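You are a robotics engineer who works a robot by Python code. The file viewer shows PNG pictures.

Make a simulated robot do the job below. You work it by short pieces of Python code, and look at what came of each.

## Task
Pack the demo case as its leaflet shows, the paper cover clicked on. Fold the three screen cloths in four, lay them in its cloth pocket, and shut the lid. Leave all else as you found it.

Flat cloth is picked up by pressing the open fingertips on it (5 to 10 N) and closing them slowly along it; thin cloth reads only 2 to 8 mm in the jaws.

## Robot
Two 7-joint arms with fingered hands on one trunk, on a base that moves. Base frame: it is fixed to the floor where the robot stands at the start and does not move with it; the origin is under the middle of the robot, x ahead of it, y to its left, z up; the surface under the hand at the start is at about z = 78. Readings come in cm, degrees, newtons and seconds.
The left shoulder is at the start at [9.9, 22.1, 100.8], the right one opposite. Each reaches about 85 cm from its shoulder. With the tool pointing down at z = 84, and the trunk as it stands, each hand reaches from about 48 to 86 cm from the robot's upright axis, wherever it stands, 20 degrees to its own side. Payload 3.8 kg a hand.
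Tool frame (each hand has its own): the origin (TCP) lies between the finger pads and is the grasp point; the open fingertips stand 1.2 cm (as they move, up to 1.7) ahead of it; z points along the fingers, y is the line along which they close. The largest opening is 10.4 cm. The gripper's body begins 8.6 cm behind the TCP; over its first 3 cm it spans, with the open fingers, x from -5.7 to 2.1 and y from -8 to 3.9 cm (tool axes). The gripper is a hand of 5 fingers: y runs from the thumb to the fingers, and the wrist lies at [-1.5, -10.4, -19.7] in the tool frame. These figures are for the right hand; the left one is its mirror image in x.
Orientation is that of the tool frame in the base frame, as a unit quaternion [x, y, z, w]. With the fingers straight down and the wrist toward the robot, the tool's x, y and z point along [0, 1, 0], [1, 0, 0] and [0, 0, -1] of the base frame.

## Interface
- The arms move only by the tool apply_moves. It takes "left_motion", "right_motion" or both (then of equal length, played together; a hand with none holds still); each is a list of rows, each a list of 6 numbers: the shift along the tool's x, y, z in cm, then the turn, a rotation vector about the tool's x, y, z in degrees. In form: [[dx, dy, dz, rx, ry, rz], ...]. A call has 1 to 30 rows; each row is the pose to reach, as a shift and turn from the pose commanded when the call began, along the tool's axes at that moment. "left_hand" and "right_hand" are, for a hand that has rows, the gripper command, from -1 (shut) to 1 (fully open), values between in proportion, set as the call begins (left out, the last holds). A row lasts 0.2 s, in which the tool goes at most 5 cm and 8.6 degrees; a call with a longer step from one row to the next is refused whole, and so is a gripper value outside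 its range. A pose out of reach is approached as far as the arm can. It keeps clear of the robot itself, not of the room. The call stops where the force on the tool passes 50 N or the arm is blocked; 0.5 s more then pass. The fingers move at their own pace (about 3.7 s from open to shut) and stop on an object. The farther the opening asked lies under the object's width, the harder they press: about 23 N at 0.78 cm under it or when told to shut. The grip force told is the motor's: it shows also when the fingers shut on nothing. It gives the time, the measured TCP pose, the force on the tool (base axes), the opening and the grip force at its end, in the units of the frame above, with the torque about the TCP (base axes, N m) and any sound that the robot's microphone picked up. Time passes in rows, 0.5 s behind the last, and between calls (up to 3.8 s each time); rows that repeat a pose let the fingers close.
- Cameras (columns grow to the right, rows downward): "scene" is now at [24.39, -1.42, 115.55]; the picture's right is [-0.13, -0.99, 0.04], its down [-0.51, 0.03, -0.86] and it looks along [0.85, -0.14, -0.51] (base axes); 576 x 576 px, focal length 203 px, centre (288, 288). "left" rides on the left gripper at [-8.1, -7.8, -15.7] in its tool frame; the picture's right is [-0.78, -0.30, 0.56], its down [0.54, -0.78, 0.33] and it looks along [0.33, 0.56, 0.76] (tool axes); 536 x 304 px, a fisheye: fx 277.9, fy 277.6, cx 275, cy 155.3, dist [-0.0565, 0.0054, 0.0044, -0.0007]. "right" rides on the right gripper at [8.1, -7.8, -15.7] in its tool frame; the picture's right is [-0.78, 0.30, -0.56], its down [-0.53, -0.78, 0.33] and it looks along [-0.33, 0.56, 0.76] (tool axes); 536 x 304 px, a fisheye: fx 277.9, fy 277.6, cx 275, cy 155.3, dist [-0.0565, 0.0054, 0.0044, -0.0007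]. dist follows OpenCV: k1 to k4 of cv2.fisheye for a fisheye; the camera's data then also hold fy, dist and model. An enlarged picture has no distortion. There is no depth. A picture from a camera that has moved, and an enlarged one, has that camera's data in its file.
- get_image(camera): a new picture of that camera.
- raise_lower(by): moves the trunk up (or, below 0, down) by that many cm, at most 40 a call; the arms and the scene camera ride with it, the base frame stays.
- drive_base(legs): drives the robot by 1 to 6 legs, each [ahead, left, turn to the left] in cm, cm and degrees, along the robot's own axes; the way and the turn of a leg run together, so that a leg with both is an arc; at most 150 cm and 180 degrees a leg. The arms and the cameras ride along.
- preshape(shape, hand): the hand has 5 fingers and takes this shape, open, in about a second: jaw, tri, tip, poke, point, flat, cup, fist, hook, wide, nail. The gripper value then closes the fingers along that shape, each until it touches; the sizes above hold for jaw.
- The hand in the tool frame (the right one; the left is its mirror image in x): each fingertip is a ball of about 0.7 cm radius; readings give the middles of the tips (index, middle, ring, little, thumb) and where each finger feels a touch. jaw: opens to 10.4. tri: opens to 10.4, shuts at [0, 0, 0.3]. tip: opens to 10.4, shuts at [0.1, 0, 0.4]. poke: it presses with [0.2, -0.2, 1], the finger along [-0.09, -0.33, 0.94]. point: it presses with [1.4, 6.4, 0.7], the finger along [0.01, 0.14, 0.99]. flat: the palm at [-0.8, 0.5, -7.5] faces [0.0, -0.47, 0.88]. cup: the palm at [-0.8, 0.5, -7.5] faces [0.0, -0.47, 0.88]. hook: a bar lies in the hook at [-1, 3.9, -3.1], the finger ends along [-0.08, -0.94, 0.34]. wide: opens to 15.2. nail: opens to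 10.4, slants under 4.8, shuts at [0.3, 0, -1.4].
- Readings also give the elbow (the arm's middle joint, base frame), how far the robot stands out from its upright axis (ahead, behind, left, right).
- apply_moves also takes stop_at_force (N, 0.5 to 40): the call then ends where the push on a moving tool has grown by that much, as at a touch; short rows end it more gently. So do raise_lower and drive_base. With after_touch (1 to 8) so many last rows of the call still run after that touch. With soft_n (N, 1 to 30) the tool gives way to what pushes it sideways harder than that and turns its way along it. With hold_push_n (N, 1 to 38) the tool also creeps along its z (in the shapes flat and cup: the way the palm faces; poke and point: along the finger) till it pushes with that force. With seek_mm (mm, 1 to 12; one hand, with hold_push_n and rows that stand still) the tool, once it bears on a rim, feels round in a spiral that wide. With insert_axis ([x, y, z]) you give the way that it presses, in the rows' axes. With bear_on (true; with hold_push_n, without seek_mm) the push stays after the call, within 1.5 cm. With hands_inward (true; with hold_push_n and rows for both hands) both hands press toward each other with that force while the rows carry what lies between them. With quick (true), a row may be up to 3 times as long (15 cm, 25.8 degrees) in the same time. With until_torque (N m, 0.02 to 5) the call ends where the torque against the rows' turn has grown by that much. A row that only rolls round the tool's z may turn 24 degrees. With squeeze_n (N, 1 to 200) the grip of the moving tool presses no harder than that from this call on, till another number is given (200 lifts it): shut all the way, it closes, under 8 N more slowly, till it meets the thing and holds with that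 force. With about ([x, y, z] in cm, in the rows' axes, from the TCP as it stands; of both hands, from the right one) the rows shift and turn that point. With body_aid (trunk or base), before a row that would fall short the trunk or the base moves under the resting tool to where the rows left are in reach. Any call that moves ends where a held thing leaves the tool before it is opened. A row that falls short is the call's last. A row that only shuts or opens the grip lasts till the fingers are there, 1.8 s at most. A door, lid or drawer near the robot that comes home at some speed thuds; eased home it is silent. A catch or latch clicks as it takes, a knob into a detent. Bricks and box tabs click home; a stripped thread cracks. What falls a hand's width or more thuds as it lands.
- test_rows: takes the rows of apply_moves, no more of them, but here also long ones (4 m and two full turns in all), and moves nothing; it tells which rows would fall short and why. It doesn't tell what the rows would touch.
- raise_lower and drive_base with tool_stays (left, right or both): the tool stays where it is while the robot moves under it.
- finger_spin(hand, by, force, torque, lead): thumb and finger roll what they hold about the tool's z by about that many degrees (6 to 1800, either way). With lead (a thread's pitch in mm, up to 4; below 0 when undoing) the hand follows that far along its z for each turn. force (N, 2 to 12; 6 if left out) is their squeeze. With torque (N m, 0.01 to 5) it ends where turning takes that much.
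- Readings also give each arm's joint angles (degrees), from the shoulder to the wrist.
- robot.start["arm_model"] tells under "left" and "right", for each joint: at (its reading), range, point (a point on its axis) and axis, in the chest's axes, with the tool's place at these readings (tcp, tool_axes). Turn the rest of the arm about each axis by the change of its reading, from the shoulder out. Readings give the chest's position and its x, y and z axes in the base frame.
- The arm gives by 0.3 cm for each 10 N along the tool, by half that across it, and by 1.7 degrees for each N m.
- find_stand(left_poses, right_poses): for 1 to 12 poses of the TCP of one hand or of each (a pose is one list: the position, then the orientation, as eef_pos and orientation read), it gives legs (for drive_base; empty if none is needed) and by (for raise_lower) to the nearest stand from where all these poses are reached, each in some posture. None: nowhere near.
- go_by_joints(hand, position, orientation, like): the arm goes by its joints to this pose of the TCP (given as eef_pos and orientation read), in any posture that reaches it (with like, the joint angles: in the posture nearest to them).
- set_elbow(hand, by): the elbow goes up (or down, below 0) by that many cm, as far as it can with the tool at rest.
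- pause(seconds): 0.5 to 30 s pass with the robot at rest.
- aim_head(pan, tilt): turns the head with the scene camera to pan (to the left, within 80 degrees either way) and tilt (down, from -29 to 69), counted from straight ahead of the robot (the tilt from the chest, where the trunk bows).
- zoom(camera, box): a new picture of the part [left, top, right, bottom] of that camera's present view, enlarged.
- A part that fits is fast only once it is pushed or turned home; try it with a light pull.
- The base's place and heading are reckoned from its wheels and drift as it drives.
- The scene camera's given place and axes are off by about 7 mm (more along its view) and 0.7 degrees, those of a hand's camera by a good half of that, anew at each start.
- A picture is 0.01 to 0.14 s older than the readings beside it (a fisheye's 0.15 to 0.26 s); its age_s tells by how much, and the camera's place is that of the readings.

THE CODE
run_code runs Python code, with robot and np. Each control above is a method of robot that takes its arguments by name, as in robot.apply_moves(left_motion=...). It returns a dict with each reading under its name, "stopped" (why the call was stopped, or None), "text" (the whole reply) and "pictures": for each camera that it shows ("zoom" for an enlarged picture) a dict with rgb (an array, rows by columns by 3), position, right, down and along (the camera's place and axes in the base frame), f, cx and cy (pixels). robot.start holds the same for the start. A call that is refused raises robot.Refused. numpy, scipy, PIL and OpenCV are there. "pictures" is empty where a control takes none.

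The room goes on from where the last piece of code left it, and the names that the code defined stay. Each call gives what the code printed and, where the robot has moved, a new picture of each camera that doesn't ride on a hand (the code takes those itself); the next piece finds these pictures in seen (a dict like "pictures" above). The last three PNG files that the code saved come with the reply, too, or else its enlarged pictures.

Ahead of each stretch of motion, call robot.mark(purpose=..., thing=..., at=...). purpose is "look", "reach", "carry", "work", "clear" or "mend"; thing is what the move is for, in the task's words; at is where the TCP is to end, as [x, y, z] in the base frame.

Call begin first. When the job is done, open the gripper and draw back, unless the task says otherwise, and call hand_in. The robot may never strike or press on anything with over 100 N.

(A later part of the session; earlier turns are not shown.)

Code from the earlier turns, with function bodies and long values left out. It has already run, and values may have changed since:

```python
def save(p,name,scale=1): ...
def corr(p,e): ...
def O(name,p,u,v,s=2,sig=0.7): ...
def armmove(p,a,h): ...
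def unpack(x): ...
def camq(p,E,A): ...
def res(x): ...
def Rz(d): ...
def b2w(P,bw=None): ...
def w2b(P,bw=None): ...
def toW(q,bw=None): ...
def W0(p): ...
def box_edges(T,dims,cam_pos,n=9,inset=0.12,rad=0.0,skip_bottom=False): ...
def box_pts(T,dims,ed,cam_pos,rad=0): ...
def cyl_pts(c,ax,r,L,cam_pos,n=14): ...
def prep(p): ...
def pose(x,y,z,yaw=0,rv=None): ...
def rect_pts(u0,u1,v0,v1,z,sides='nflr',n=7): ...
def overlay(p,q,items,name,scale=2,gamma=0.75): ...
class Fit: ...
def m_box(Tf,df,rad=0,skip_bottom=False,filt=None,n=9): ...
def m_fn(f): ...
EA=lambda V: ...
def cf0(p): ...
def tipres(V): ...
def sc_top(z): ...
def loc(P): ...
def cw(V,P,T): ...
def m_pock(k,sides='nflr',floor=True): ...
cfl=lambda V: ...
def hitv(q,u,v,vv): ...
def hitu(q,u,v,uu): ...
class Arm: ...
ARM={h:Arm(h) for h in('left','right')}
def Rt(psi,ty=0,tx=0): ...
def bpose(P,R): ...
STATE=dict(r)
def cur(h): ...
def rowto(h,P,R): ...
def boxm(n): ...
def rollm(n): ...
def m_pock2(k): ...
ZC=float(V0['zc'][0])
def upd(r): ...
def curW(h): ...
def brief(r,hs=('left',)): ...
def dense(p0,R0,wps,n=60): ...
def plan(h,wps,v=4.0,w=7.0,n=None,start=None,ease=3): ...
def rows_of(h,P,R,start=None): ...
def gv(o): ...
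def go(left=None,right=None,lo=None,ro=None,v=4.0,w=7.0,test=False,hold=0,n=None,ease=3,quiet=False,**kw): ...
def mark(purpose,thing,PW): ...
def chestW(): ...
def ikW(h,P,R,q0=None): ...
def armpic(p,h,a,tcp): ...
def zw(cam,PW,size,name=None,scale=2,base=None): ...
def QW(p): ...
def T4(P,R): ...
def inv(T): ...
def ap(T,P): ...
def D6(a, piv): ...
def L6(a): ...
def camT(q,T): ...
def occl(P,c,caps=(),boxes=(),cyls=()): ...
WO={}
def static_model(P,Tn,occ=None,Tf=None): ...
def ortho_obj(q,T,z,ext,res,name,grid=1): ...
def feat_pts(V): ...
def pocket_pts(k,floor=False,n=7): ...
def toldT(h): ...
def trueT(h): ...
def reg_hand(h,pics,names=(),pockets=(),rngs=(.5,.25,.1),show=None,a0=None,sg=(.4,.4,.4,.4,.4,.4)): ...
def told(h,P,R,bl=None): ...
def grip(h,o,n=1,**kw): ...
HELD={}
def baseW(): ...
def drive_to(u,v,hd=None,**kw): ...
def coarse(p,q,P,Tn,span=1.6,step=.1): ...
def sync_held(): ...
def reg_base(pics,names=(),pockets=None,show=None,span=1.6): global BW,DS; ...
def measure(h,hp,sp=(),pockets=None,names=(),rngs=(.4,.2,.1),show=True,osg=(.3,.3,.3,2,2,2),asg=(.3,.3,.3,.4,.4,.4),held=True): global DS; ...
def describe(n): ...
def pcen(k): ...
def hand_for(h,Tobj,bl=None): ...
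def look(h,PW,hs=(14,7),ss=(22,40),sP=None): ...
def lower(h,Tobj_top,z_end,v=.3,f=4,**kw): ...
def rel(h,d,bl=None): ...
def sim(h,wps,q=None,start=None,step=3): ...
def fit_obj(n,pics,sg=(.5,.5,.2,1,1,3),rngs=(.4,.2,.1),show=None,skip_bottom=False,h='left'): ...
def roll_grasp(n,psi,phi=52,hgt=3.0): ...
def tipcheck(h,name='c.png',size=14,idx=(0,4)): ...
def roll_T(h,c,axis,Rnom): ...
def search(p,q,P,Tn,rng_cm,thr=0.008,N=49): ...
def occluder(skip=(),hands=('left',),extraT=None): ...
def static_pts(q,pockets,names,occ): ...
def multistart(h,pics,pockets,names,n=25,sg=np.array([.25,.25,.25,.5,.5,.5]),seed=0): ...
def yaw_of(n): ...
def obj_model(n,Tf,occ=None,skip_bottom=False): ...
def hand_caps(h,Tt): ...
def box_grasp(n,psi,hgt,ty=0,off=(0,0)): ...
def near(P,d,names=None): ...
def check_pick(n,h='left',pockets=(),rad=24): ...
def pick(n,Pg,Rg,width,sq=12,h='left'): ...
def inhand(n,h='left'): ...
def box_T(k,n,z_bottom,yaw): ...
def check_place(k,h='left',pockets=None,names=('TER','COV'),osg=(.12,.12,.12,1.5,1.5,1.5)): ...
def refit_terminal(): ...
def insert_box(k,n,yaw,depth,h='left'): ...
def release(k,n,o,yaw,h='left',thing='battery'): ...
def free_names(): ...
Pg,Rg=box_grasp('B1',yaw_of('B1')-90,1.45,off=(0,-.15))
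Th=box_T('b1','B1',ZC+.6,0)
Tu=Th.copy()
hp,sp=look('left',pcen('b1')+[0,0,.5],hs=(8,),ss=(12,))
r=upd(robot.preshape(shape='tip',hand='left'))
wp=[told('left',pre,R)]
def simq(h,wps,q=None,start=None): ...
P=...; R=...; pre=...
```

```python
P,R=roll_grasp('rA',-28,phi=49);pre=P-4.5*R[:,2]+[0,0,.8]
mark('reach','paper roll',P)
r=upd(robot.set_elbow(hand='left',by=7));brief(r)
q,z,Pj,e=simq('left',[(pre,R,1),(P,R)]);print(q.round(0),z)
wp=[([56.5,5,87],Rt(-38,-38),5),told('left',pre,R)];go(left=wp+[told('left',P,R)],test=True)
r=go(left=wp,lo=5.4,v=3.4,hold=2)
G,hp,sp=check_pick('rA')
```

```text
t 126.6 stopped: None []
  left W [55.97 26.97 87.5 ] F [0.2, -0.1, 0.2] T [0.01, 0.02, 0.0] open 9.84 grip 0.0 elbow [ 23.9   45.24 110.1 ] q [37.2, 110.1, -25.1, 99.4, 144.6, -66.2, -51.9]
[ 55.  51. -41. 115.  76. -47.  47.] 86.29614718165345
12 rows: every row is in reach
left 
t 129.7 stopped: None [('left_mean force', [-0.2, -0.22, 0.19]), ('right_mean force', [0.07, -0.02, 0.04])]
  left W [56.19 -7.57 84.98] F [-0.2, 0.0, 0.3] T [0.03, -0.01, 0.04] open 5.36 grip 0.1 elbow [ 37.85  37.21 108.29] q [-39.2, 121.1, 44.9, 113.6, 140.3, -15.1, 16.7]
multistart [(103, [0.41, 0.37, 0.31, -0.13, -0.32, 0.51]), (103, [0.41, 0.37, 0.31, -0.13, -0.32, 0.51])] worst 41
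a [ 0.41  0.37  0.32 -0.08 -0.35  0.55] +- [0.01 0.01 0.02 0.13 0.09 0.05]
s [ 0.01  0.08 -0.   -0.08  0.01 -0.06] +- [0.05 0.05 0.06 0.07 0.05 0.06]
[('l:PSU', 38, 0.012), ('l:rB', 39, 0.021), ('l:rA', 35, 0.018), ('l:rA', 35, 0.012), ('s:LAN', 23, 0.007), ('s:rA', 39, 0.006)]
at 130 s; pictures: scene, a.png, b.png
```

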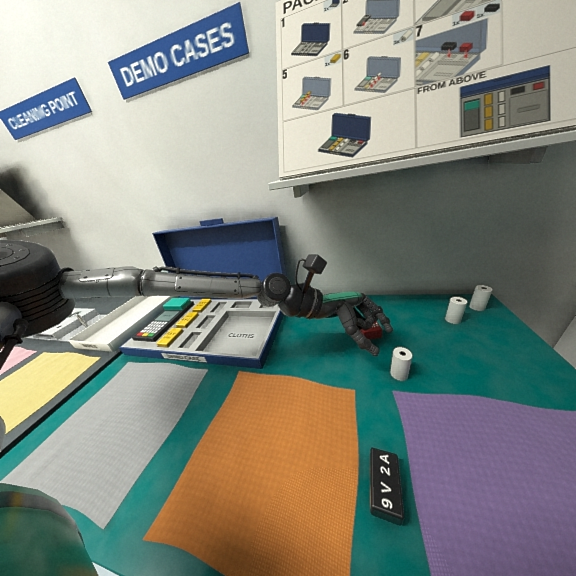

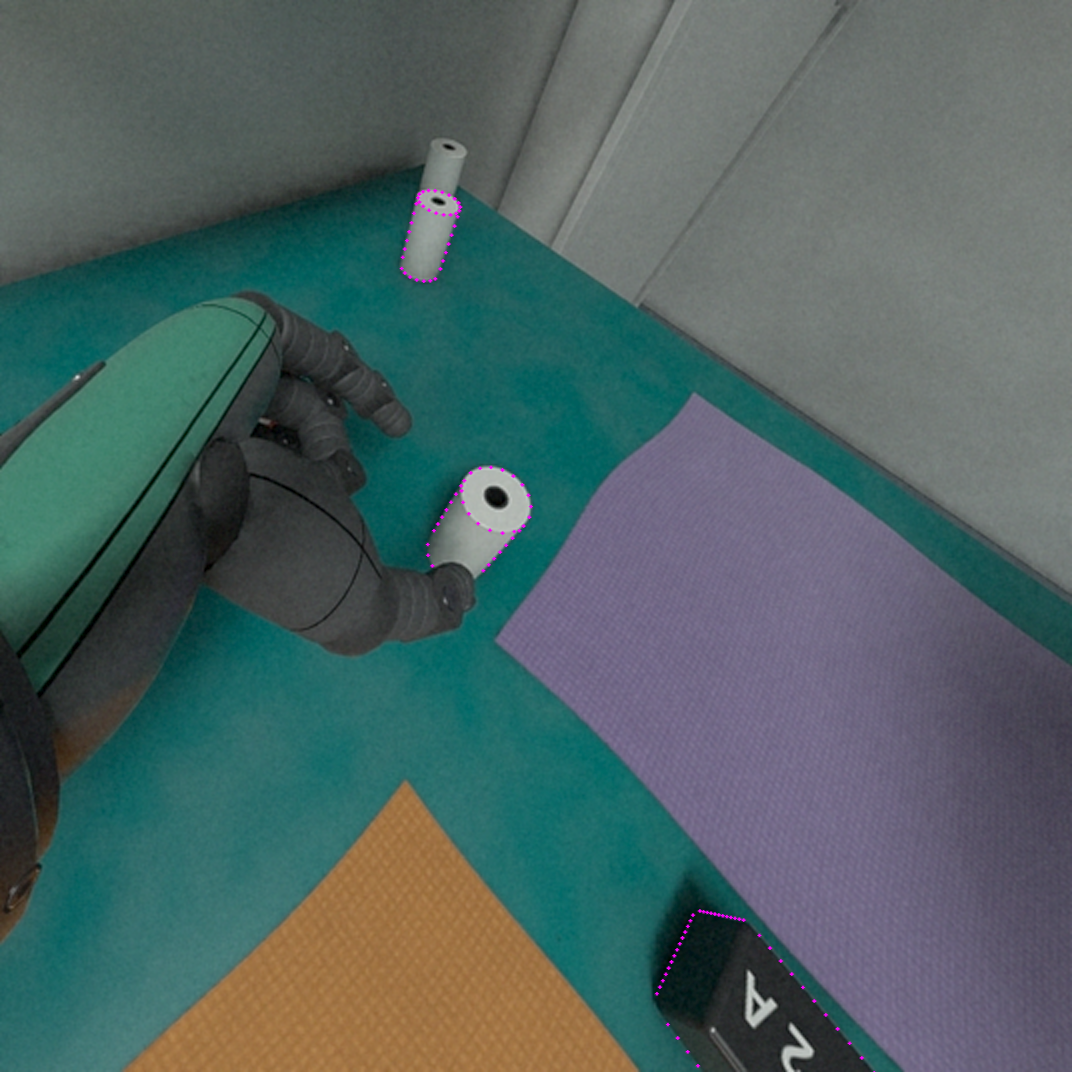

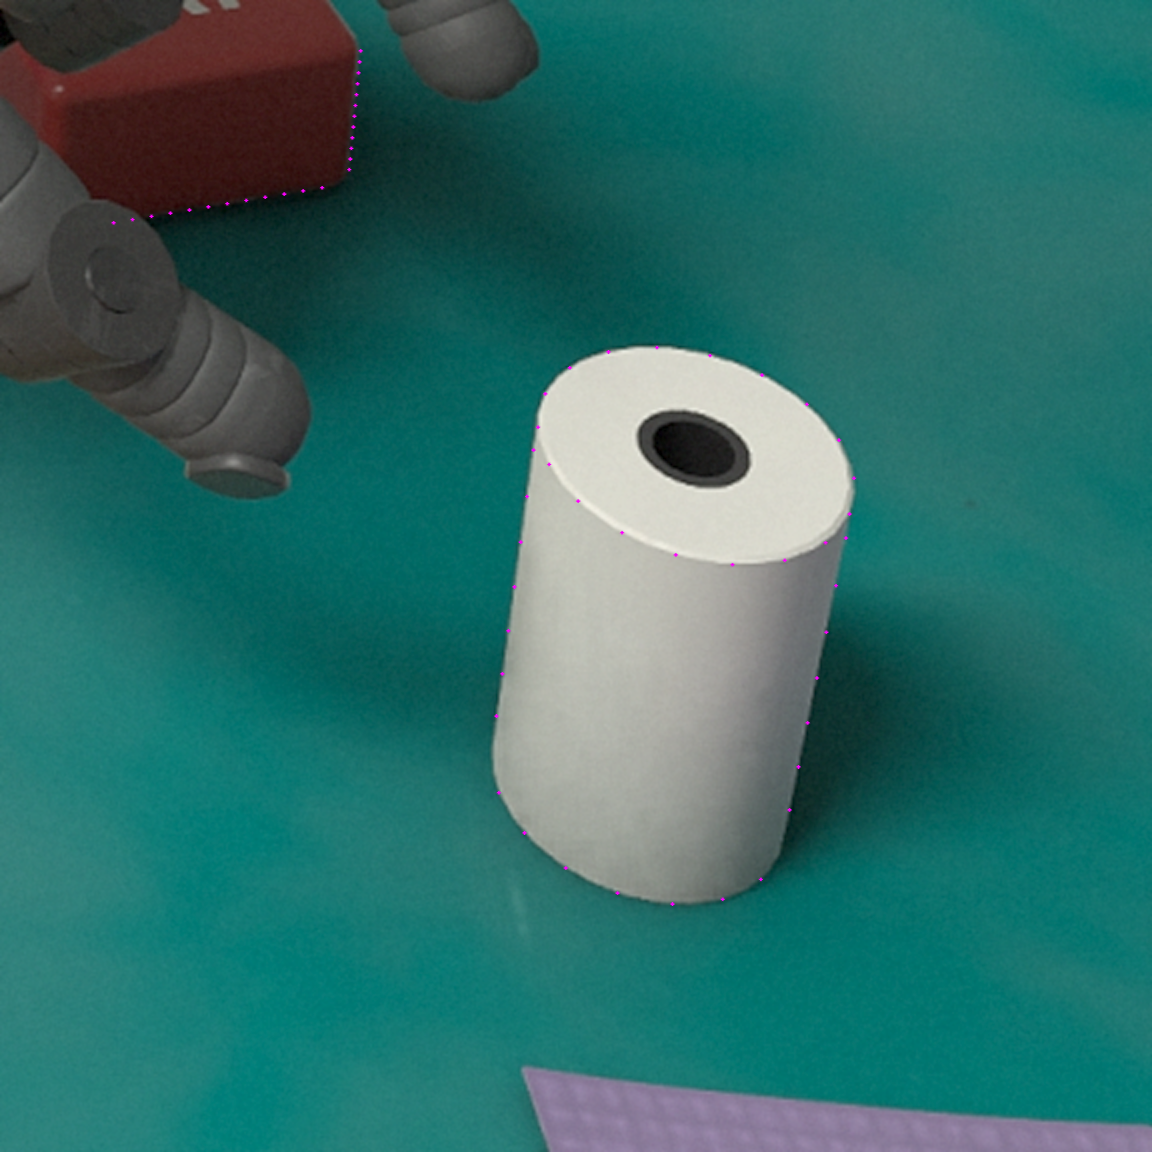

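```python
P,R=roll_grasp('rA',-28,phi=49);P=P+.07*R[:,1]
go(left=[told('left',P,R)],test=True)
r=go(left=[told('left',P,R)],v=1.5,stop_at_force=4)
assert not r['stopped']
r=grip('left',2.0,squeeze_n=9)
HELD['left']=('rA',inv(trueT('left'))@WO['rA']['T']);inhand('rA')
def roll_path(k,via):
    Th=roll_T('left',pcen(k)+[0,0,2.1],[1,0,0],Rt(-90,41));Tu=Th.copy();Tu[:3,3]+=[-2,-2.5,3.2]
    return via+[hand_for('left',Tu,2.5),hand_for('left',Th)]
wp=roll_path('r3',[rel('left',[0,1,6],3),([60,18,88],Rt(-55,-5),8)])
go(left=wp,test=True)
```

```text
4 rows: every row is in reach
left 
t 132.3 stopped: None []
  left W [ 54.41 -10.89  80.93] F [-0.1, -0.1, 0.4] T [0.06, 0.02, 0.02] open 5.36 grip 0.0 elbow [ 40.14  34.29 108.22] q [-44.0, 128.2, 43.3, 114.5, 138.9, -4.8, 18.3]
t 133.8 stopped: None [('left_mean force', [-0.18, -0.06, 0.54]), ('left_touch', [[-0.01, 1.35, 0.41], None, None, None, [0.02, -1.62, 0.28]]), ('right_mean force', [0.05, -0.08, 0.05])]
  left W [ 54.43 -10.86  80.97] F [0.0, 0.1, 0.6] T [0.08, 0.01, 0.02] open 2.32 grip 9.7 elbow [ 40.14  34.29 108.22] q [-43.9, 128.2, 43.3, 114.5, 138.9, -4.8, 18.3]
  tips [[-0.02, 1.82, 0.38], [0.87, -0.34, -5.14], [2.48, -0.76, -5.94], [3.47, -0.84, -6.74], [0.04, -2.17, 0.24]]
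a [ 0.42  0.36  0.33 -0.08 -0.35  0.55] +- [0.05 0.05 0.05 0.05 0.05 0.05]
s [-0.04  0.1  -0.02 -0.07  0.05 -0.06] +- [0.06 0.06 0.07 0.07 0.07 0.07]
o [-0.03  0.02 -0.01 -0.    0.59 -0.15] +- [0.04 0.03 0.02 0.01 0.29 0.28]
[('l:rA', 28, 0.006), ('s:rA', 35, 0.004)]
in hand [ 0.15 -0.06  0.51]
rA at [ 54.67 -10.73  80.85] yaw -14.91 pitch 89.39 roll 0.16
20 rows: every row is in reach
left
at 134 s; pictures: scene, 436_zoom.png, 437_zoom.png
```

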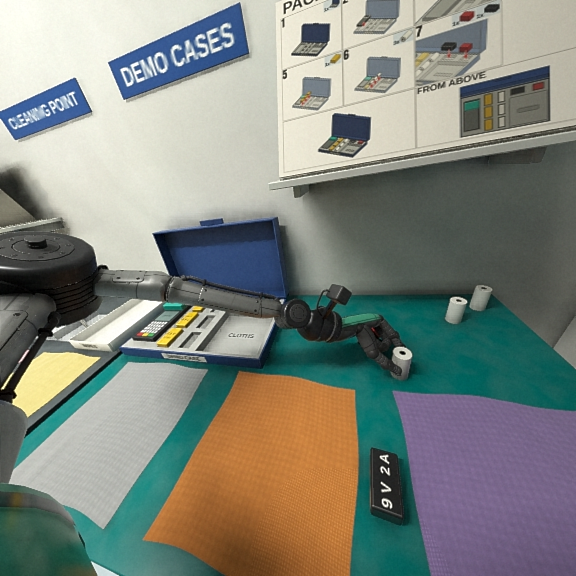

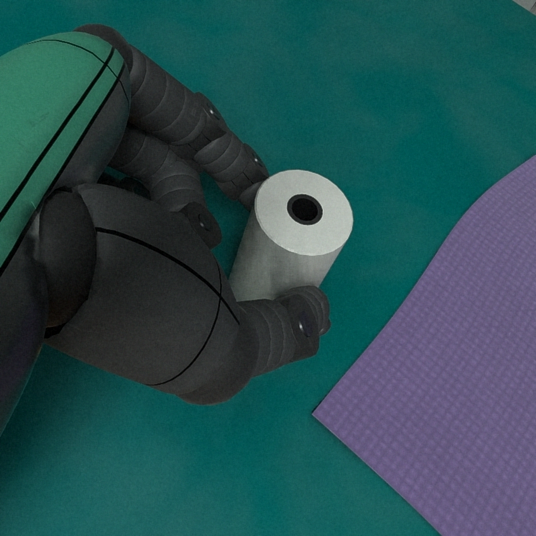

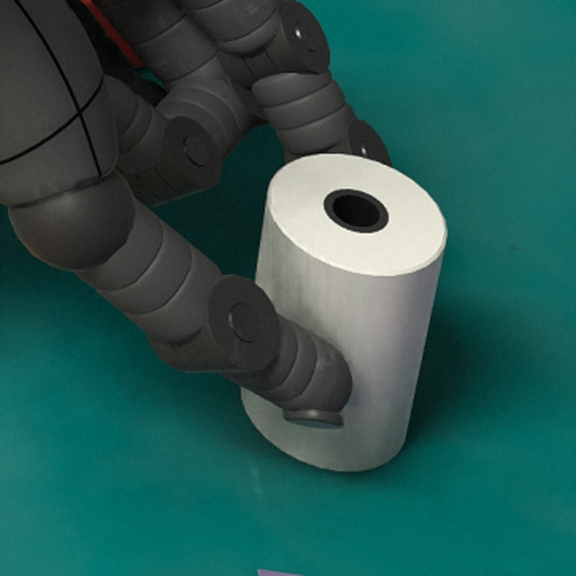

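```python
mark('carry','paper roll',wp[-1][0])
r=go(left=wp,v=3.4,hold=2)
G=check_place('r3')
```

```text
t 138.6 stopped: None [('left_mean force', [-0.1, 0.59, -0.34]), ('left_touch', [[0.04, 1.44, 0.47], None, None, None, [0.07, -1.61, 0.31]]), ('right_mean force', [-0.02, -0.06, -0.02])]
  left W [70.94 38.53 83.17] F [-0.3, 0.4, -0.2] T [-0.04, -0.02, -0.01] open 2.28 grip 9.1 elbow [26.63 45.92 98.5 ] q [-0.2, 85.0, 21.4, 75.3, 129.6, -60.8, -117.6]
multistart [(309, [0.0, 0.31, 0.22, -0.54, -0.46, 0.46]), (304, [0.0, 0.3, 0.22, -0.55, -0.46, 0.43])] worst 95
a [-0.    0.32  0.23 -0.52 -0.41  0.51] +- [0.01 0.   0.01 0.03 0.04 0.03]
s [-0.03  0.07  0.02 -0.07 -0.01 -0.02] +- [0.04 0.04 0.05 0.03 0.04 0.03]
o [ 0.01 -0.02  0.01 -0.   -0.2   0.43] +- [0.01 0.01 0.01 0.01 0.26 0.29]
[('l:r1', 28, 0.026), ('l:r2', 28, 0.014), ('l:r3', 15, 0.016), ('l:P', 21, 0.06), ('l:L', 28, 0.051), ('l:C', 48, 0.027), ('l:TER', 41, 0.012), ('l:COV', 31, 0.033), ('l:B3', 48, 0.028), ('l:B2', 52, 0.027), ('l:B1', 39, 0.012), ('l:rA', 28, 0.02), ('l:r2', 21, 0.016), ('l:r3', 15, 0.008), ('l:P', 21, 0.011), ('l:C', 7, 0.006), ('l:B3', 48, 0.02), ('l:B2', 33, 0.013), ('l:rA', 28, 0.018), ('s:r2', 15, 0.012), ('s:r3', 17, 0.011), ('s:P', 9, 0.007), ('s:C', 6, 0.019), ('s:rA', 24, 0.014), ('s:r1', 28, 0.004), ('s:r2', 28, 0.012), ('s:r3', 17, 0.005), ('s:P', 28, 0.004), ('s:L', 11, 0.006), ('s:C', 31, 0.007), ('s:TER', 18, 0.007), ('s:COV', 7, 0.003), ('s:B3', 10, 0.079), ('s:B2', 38, 0.025), ('s:B1', 21, 0.037), ('s:rA', 24, 0.009)]
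in hand [ 0.13 -0.06  0.53]
rA at [71.38 38.9  83.08] yaw 179.72 pitch 0.29 roll 61.59
pocket [71.81 38.91 80.99]
at 139 s; pictures: scene, a.png, b.png
```

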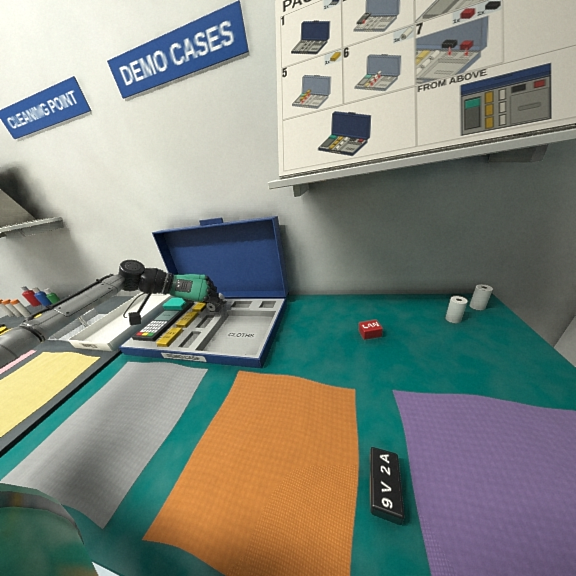

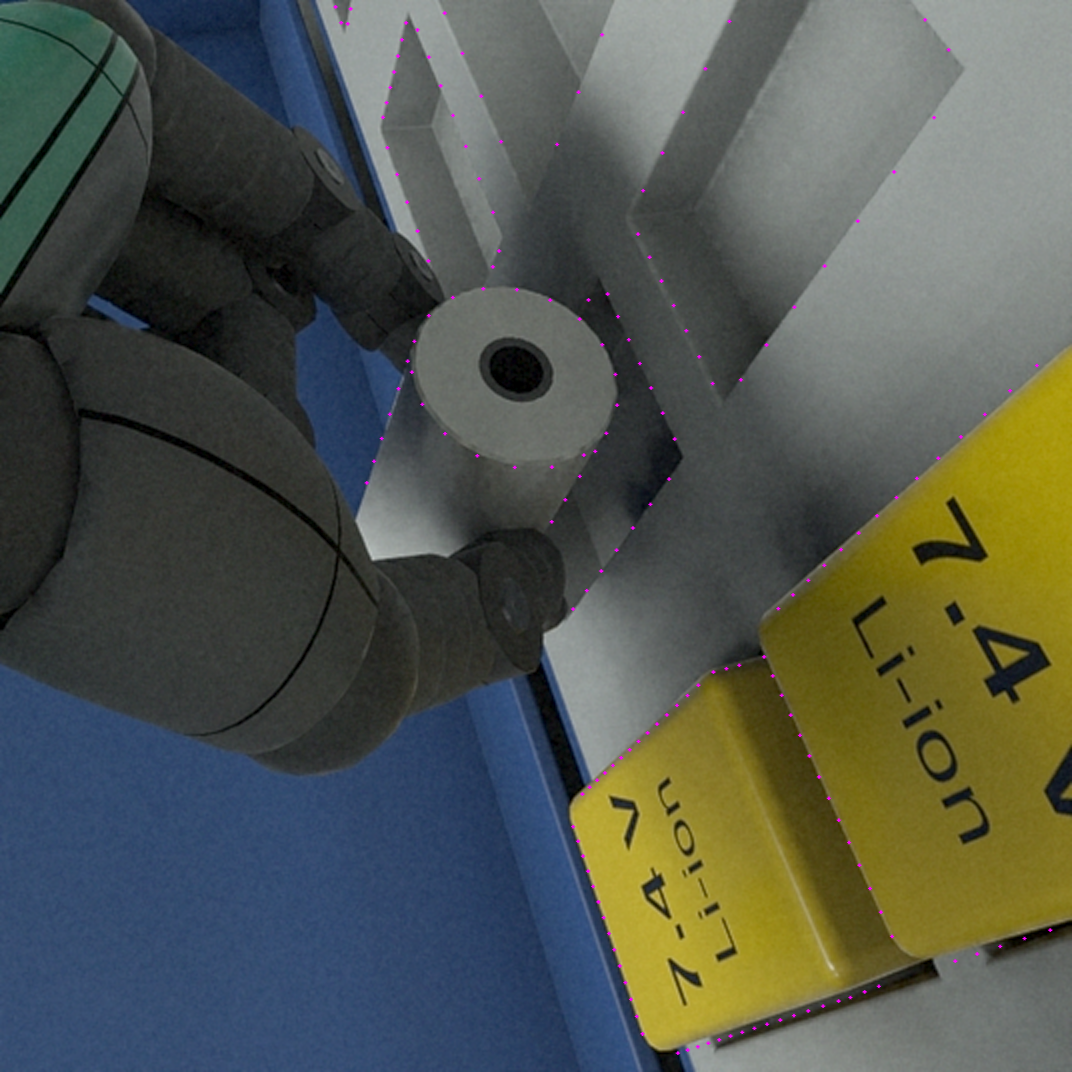

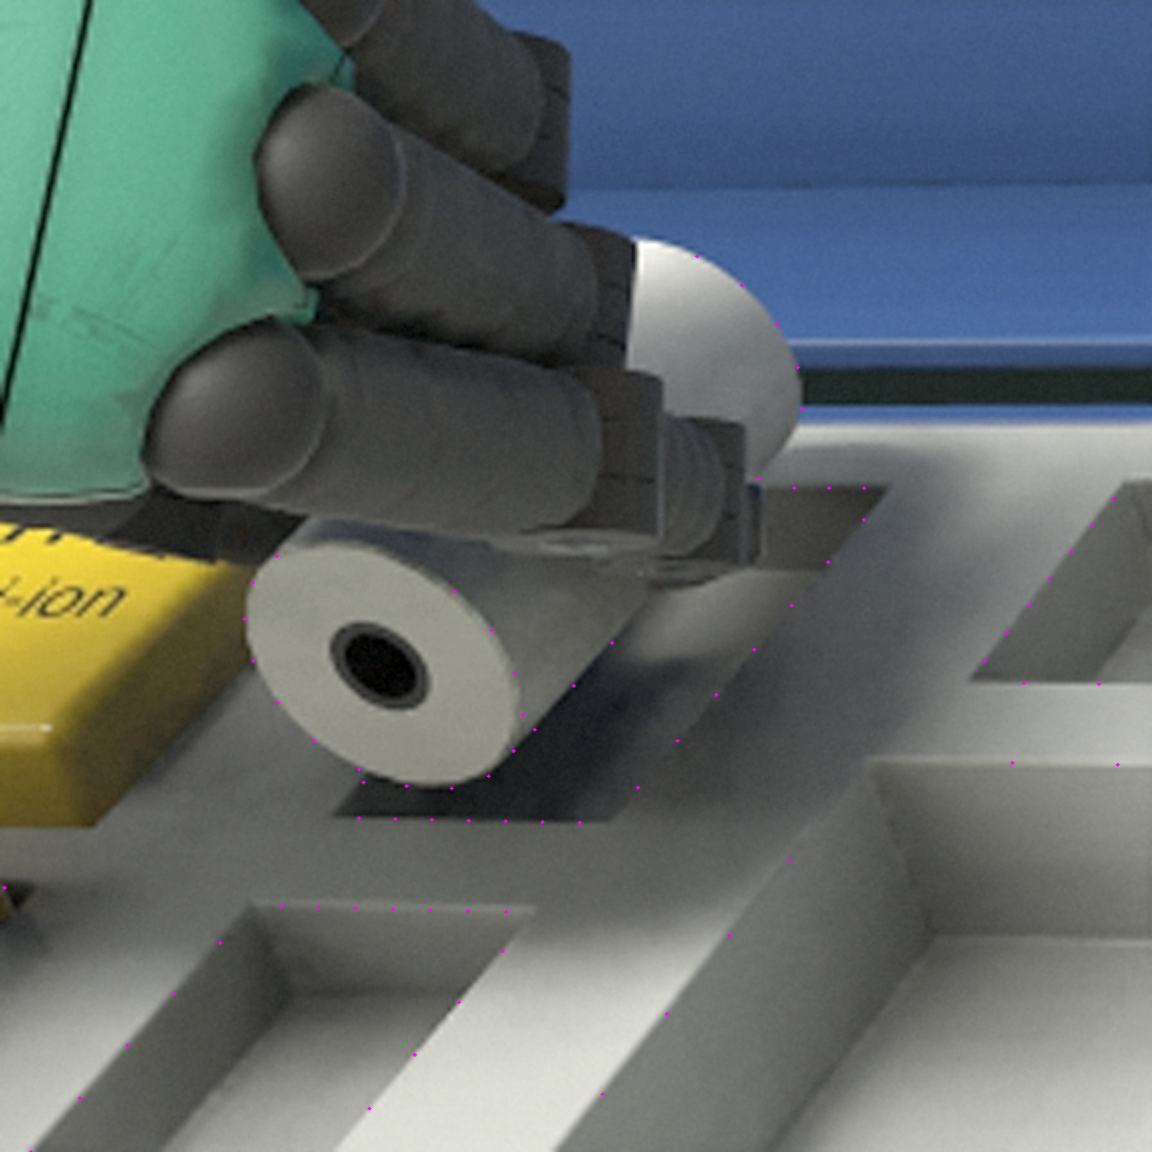

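```python
import inspect
Th=roll_T('left',pcen('r3')+[0,0,1.85],[1,0,0],trueT('left')[:3,:3])
wp=hand_for('left',Th);print(curW('left')[0],wp[0])
mark('carry','paper roll',wp[0]-[0,0,1])
r=go(left=[wp],v=.3,w=1,stop_at_force=3,hold=2)
G=check_place('r3');describe('rA')
```

```text
[70.94 38.53 83.17] [71.37 38.54 82.93]
t 140.0 stopped: None [('left_mean force', [-0.32, 0.32, -0.15]), ('left_touch', [[-0.02, 1.47, 0.38], None, None, None, [0.01, -1.58, 0.26]]), ('right_mean force', [-0.03, -0.04, -0.02])]
  left W [71.39 38.53 82.92] F [-0.4, 0.3, -0.2] T [-0.03, -0.03, 0.0] open 2.28 grip 8.7 elbow [26.9  45.84 99.32] q [0.1, 86.9, 18.4, 74.5, 133.0, -59.0, -119.7]
multistart [(302, [0.09, 0.35, 0.24, -0.47, -0.47, 0.52]), (293, [0.09, 0.34, 0.24, -0.47, -0.48, 0.49])] worst 76
a [ 0.09  0.35  0.24 -0.44 -0.44  0.55] +- [0.01 0.01 0.01 0.03 0.04 0.03]
s [-0.03  0.04  0.03 -0.07 -0.01 -0.02] +- [0.04 0.04 0.05 0.03 0.04 0.03]
o [ 0.05 -0.   -0.02  0.    0.11  0.09] +- [0.01 0.01 0.01 0.01 0.26 0.28]
[('l:r1', 28, 0.02), ('l:r2', 28, 0.012), ('l:r3', 14, 0.019), ('l:P', 24, 0.074), ('l:L', 27, 0.064), ('l:C', 48, 0.023), ('l:TER', 38, 0.012), ('l:COV', 29, 0.033), ('l:B3', 48, 0.03), ('l:B2', 52, 0.028), ('l:B1', 36, 0.01), ('l:rA', 28, 0.018), ('l:r2', 19, 0.015), ('l:r3', 14, 0.006), ('l:P', 23, 0.009), ('l:L', 4, 0.006), ('l:C', 7, 0.01), ('l:B3', 48, 0.034), ('l:B2', 31, 0.014), ('l:rA', 28, 0.015), ('s:r2', 15, 0.006), ('s:r3', 18, 0.013), ('s:P', 9, 0.008), ('s:C', 6, 0.023), ('s:rA', 24, 0.005), ('s:r1', 28, 0.004), ('s:r2', 28, 0.007), ('s:r3', 18, 0.012), ('s:P', 28, 0.004), ('s:L', 11, 0.008), ('s:C', 31, 0.007), ('s:TER', 18, 0.008), ('s:COV', 7, 0.004), ('s:B3', 10, 0.077), ('s:B2', 38, 0.023), ('s:B1', 21, 0.03), ('s:rA', 24, 0.009)]
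in hand [ 0.1  -0.03  0.49]
rA at [71.87 38.91 82.86] yaw 179.85 pitch 0.03 roll 61.73
pocket [71.81 38.91 80.99]
rA at [71.87 38.91 82.86] yaw 179.85 pitch 0.03 roll 61.73
at 140 s; pictures: scene, a.png, b.png
```

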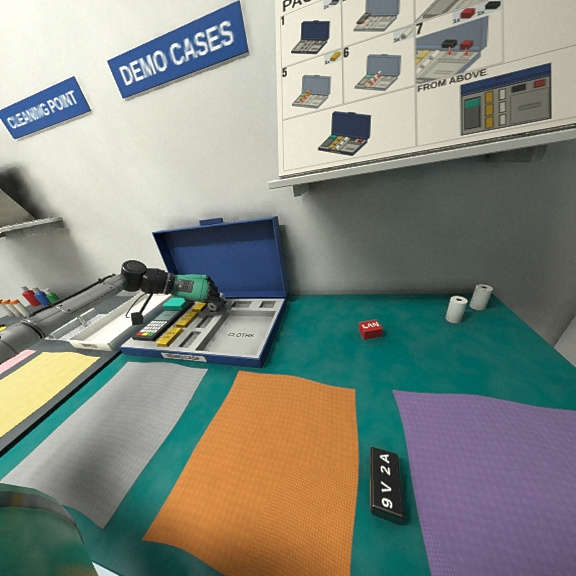

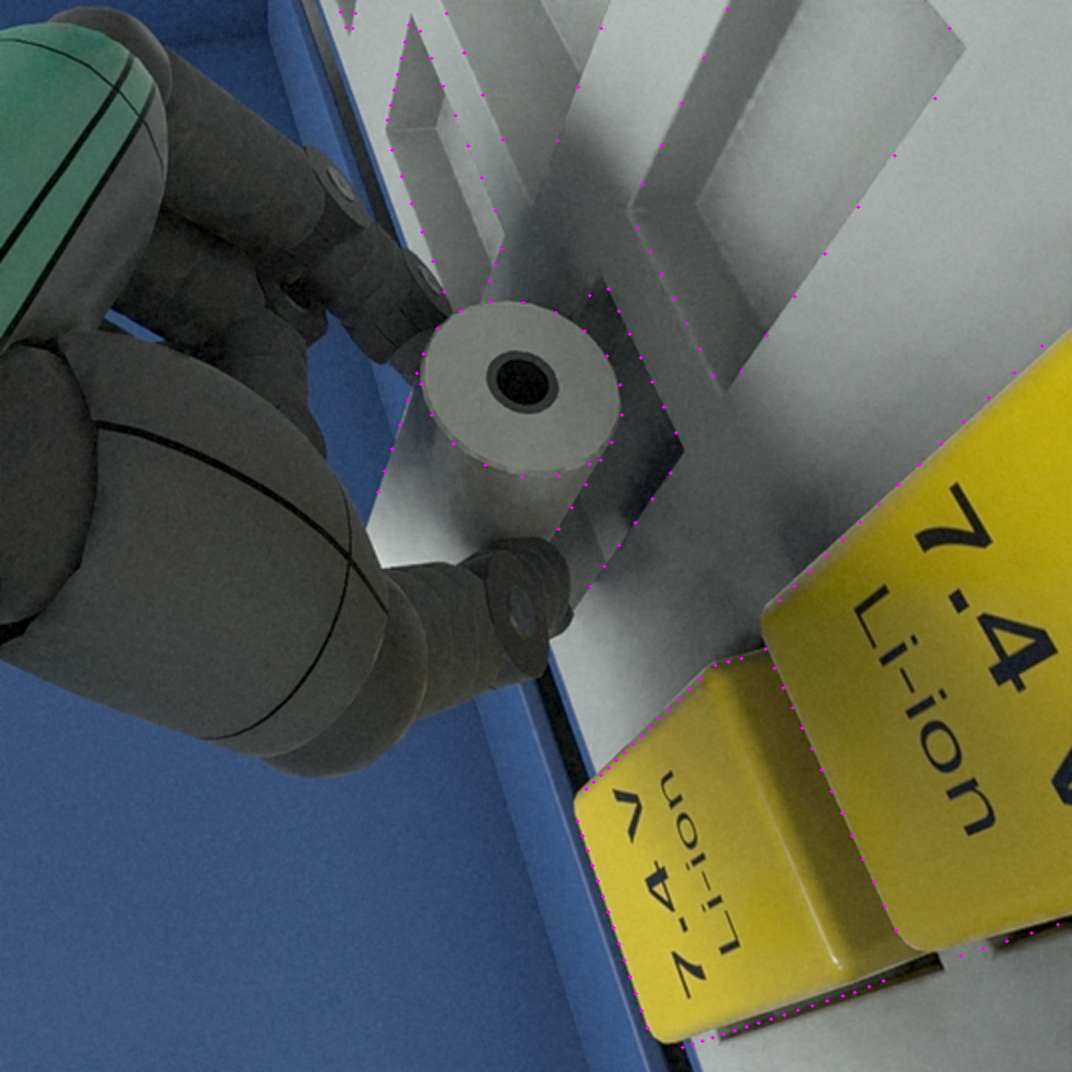

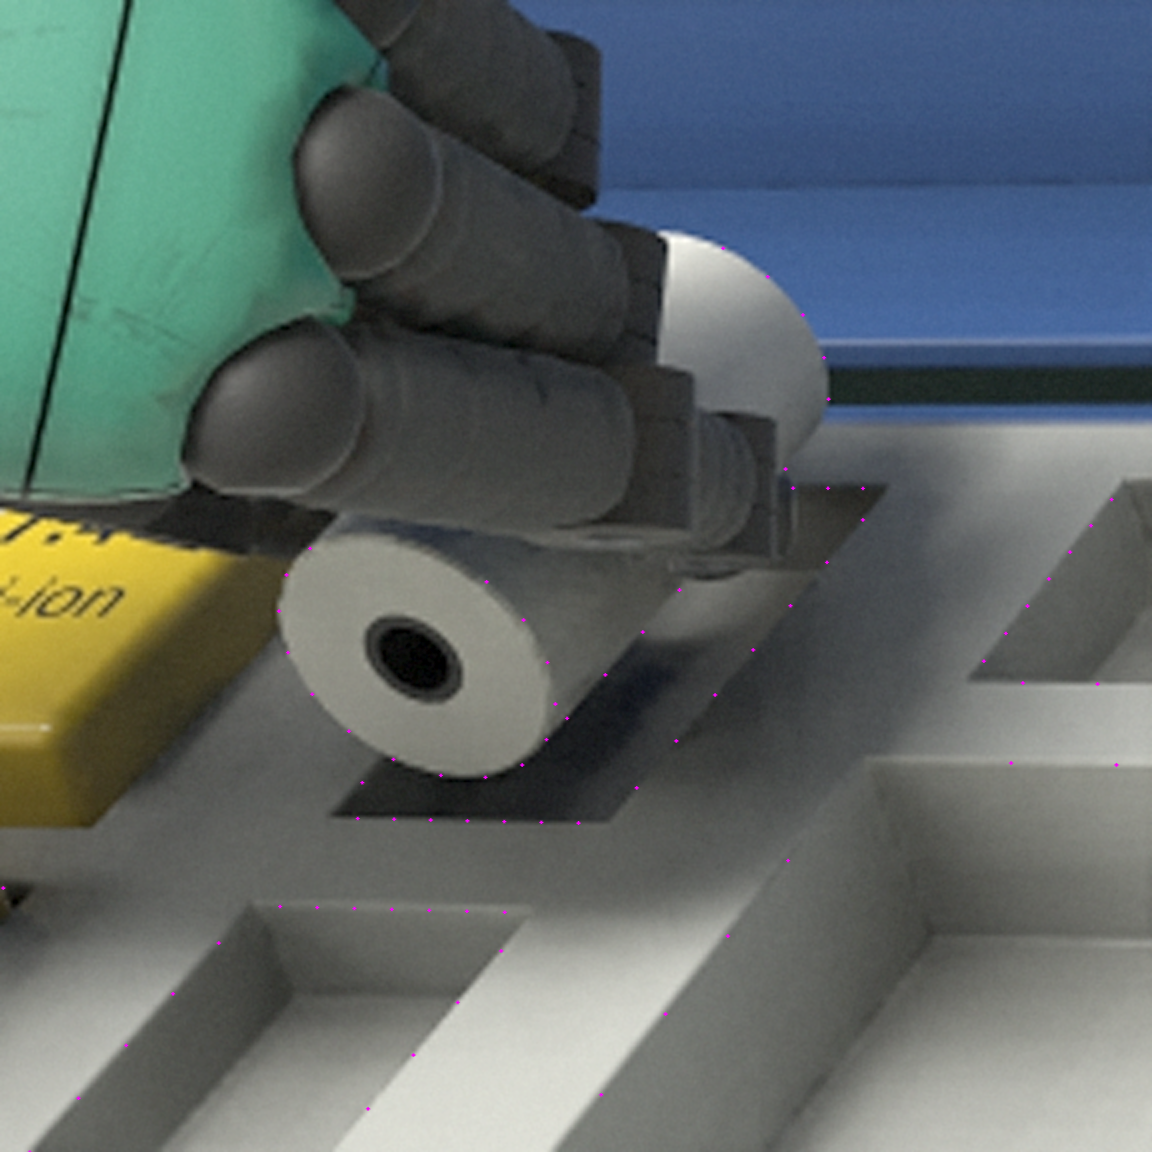

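```python
Th=roll_T('left',pcen('r3')+[0,0,1.6],[1,0,0],trueT('left')[:3,:3]);print(hand_for('left',Th)[0])
r=lower('left',Th,ZC+.8,v=.3,f=3,hold=1)
sync_held();describe('rA')
T=trueT('left')
for p in r['left_fingertips']: print((T@np.r_[p,1])[:3].round(2))
```

```text
[71.32 38.53 82.65]
t 141.6 stopped: None [('left_touch', [[-0.1, 1.52, 0.54], None, None, None, [-0.11, -1.73, 0.39]])]
  left W [71.3  38.45 81.99] F [-0.5, 0.2, 2.6] T [-0.04, 0.01, -0.04] open 2.28 grip 8.5 elbow [26.81 45.86 98.8 ] q [0.0, 85.9, 17.9, 75.1, 132.3, -57.9, -119.7]
rA at [71.79 38.83 81.93] yaw -179.68 pitch 0.04 roll 61.68
[71.6  36.97 81.92]
[68.17 39.04 87.17]
[68.88 39.2  88.91]
[69.44 39.52 90.05]
[71.59 40.91 81.98]
at 142 s; pictures: scene
```

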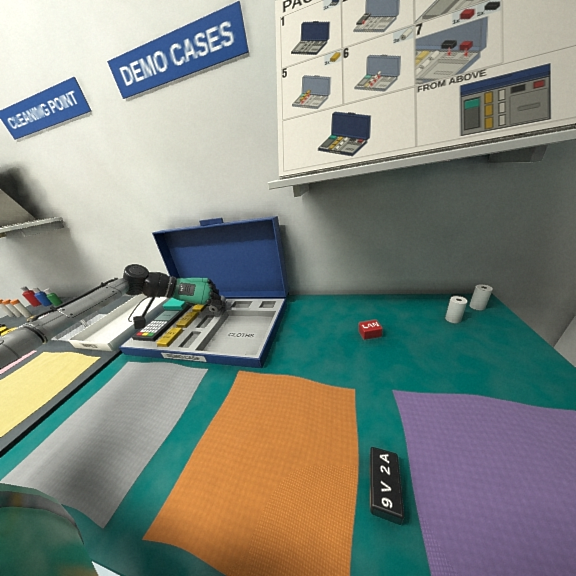

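```python
G=check_place('r3')
```

```text
multistart [(286, [0.07, 0.34, 0.25, -0.5, -0.47, 0.56]), (285, [0.07, 0.33, 0.25, -0.5, -0.48, 0.51])] worst 106
a [ 0.07  0.35  0.25 -0.46 -0.45  0.6 ] +- [0.01 0.01 0.01 0.03 0.04 0.03]
s [-0.02  0.04  0.05 -0.07  0.01 -0.01] +- [0.04 0.04 0.05 0.03 0.04 0.04]
o [-0.02 -0.02  0.04 -0.   -0.32 -0.44] +- [0.02 0.02 0.01 0.01 0.27 0.4 ]
[('l:r1', 28, 0.021), ('l:r2', 28, 0.016), ('l:r3', 10, 0.039), ('l:P', 19, 0.055), ('l:L', 28, 0.05), ('l:C', 48, 0.029), ('l:TER', 32, 0.013), ('l:COV', 25, 0.039), ('l:B3', 46, 0.02), ('l:B2', 52, 0.021), ('l:B1', 34, 0.009), ('l:rA', 18, 0.024), ('l:r2', 21, 0.013), ('l:r3', 10, 0.004), ('l:P', 18, 0.013), ('l:C', 7, 0.009), ('l:B3', 46, 0.028), ('l:B2', 35, 0.014), ('l:rA', 18, 0.008), ('s:r2', 15, 0.024), ('s:r3', 11, 0.012), ('s:P', 9, 0.012), ('s:C', 6, 0.022), ('s:rA', 14, 0.01), ('s:r1', 28, 0.006), ('s:r2', 28, 0.009), ('s:r3', 12, 0.011), ('s:P', 28, 0.007), ('s:L', 11, 0.006), ('s:C', 31, 0.006), ('s:TER', 18, 0.006), ('s:COV', 7, 0.005), ('s:B3', 7, 0.103), ('s:B2', 38, 0.025), ('s:B1', 21, 0.028), ('s:rA', 14, 0.016)]
in hand [ 0.09 -0.06  0.53]
rA at [71.78 38.86 81.9 ] yaw -179.70 pitch -0.51 roll 61.65
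pocket [71.81 38.91 80.99]
at 142 s; pictures: a.png, b.png
```

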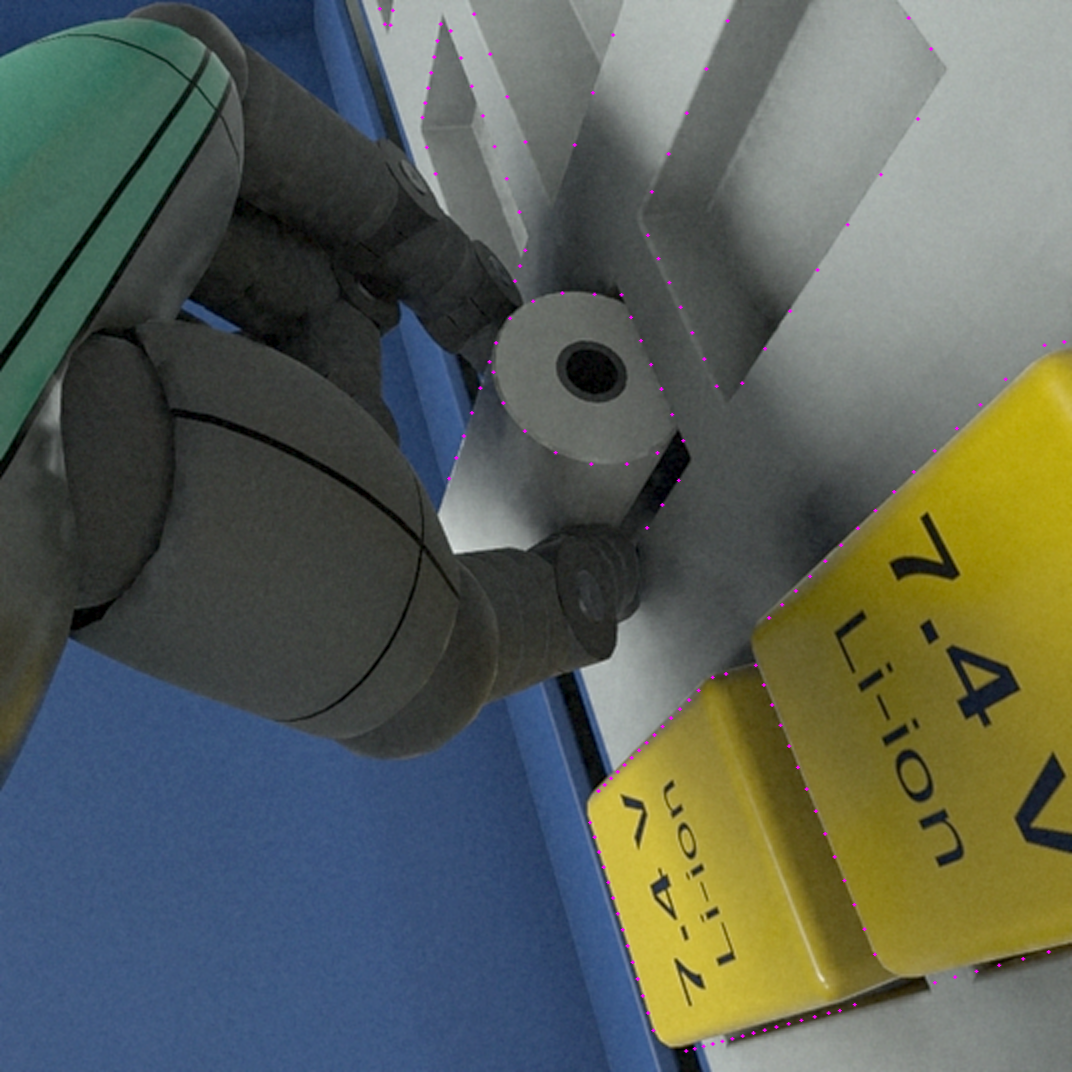

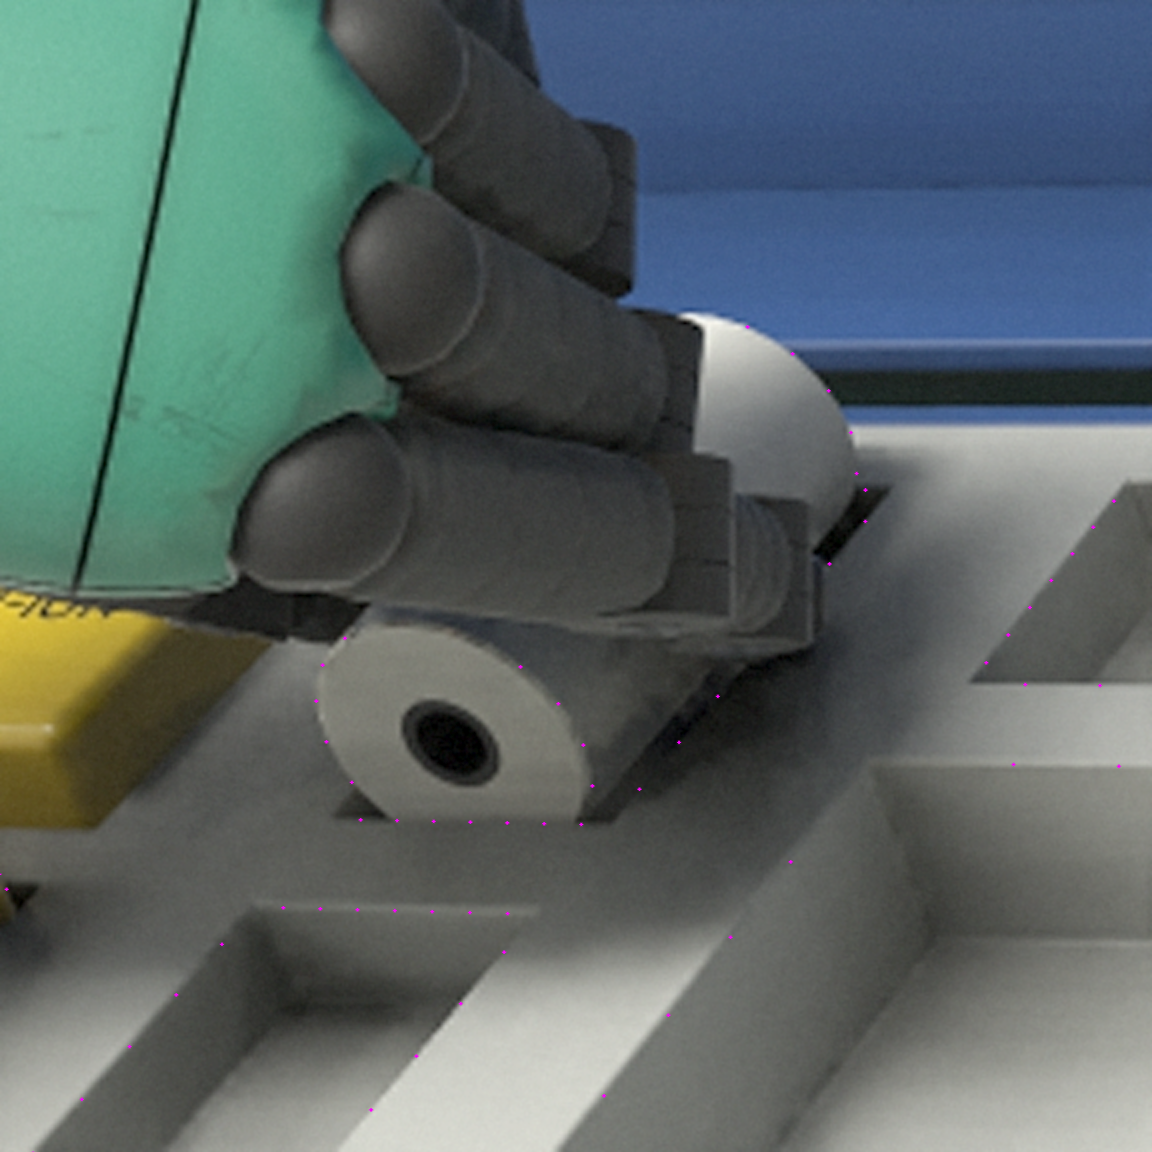

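```python
release('r3','rA',4.3,0,thing='paper roll')
Pg,Rg=roll_grasp('rB',-22,phi=49);pre=Pg-4.5*Rg[:,2]+[0,0,.8];print(Pg,pre)
wps=[rel('left',[0,0,5],3),([62,25,89],Rt(-70,10),8),([60,0,87],Rt(-35,-35),8),told('left',pre,Rg)]
go(left=wps,test=True)
q=sim('left',wps)
```

```text
t 143.1 stopped: None [('left_mean force', [-0.25, 0.53, 2.41]), ('left_touch', [None, None, None, None, [-0.37, -3.45, 1.18]]), ('right_mean force', [-0.03, -0.04, 0.0])]
  left W [71.3  38.47 81.91] F [-0.1, 0.6, 1.7] T [0.0, 0.02, -0.02] open 4.8 grip 9.0 elbow [26.81 45.86 98.8 ] q [0.0, 85.9, 17.9, 75.1, 132.3, -57.9, -119.7]
  tips [[-0.05, 2.99, 0.34], [0.9, -0.43, -4.75], [2.48, -0.71, -5.62], [3.61, -0.87, -6.19], [0.03, -3.16, 0.25]]
[ 71.75 -25.56  81.33] [ 73.02 -22.41  85.08]
23 rows: every row is in reach
left 
   [69.5 35.9 87.3] [ 24.  73.  19.  83. 104. -75. -94.] err 0.01 elbow [28. 45. 94.] wrist [ 59.  46. 104.]
   [64.6 28.4 88.4] [ 19.  79.  19.  97. 104. -75. -61.] err 0.01 elbow [27. 45. 96.] wrist [ 57.  38. 107.]
   [61.8 20.1 88.5] [ -3.  96.  29. 103. 118. -62. -36.] err 0.01 elbow [ 28.  45. 104.] wrist [ 58.  31. 108.]
   [60.9 11.1 87.9] [-24. 104.  44. 105. 125. -52. -15.] err 0.02 elbow [ 32.  43. 106.] wrist [ 59.  24. 106.]
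   [60.9  1.3 87.1] [-38. 114.  53. 104. 129. -39.   6.] err 0.0 elbow [ 36.  40. 107.] wrist [ 59.  17. 103.]
   [65.3 -9.3 86.1] [-53. 131.  64.  91. 130. -29.  19.] err 0.0 elbow [ 42.  32. 106.] wrist [ 63.   8. 100.]
   [ 71.  -19.4  85.2] [-65. 146.  74.  68. 130. -28.  24.] err 5.07 elbow [ 45.  25. 103.] wrist [69.  3. 98.]
   [ 73.  -22.8  84.8] [-65. 146.  74.  61. 133. -27.  23.] err 12.9 elbow [ 45.  25. 103.] wrist [72.  6. 99.]
at 143 s; pictures: scene
```

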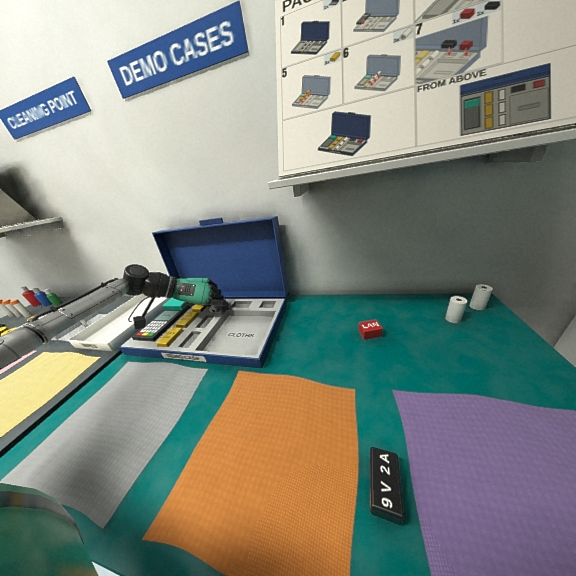

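```python
P,R=plan('left',wps,4.0,7.0,None,ease=3)
t=robot.test_rows(left_motion=rows_of('left',P,R));print(t['text'][:1500]);print([k for k in t])
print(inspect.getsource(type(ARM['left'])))
print(robot.start['arm_model']['left'])
```

```text
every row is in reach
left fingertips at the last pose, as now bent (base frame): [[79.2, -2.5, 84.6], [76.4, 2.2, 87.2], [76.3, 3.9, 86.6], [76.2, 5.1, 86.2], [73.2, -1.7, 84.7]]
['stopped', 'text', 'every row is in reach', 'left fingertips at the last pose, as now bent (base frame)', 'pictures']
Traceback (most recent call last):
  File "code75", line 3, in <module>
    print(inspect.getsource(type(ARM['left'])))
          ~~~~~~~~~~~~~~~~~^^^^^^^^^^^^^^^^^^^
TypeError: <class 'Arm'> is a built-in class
at 143 s; pictures: scene
```

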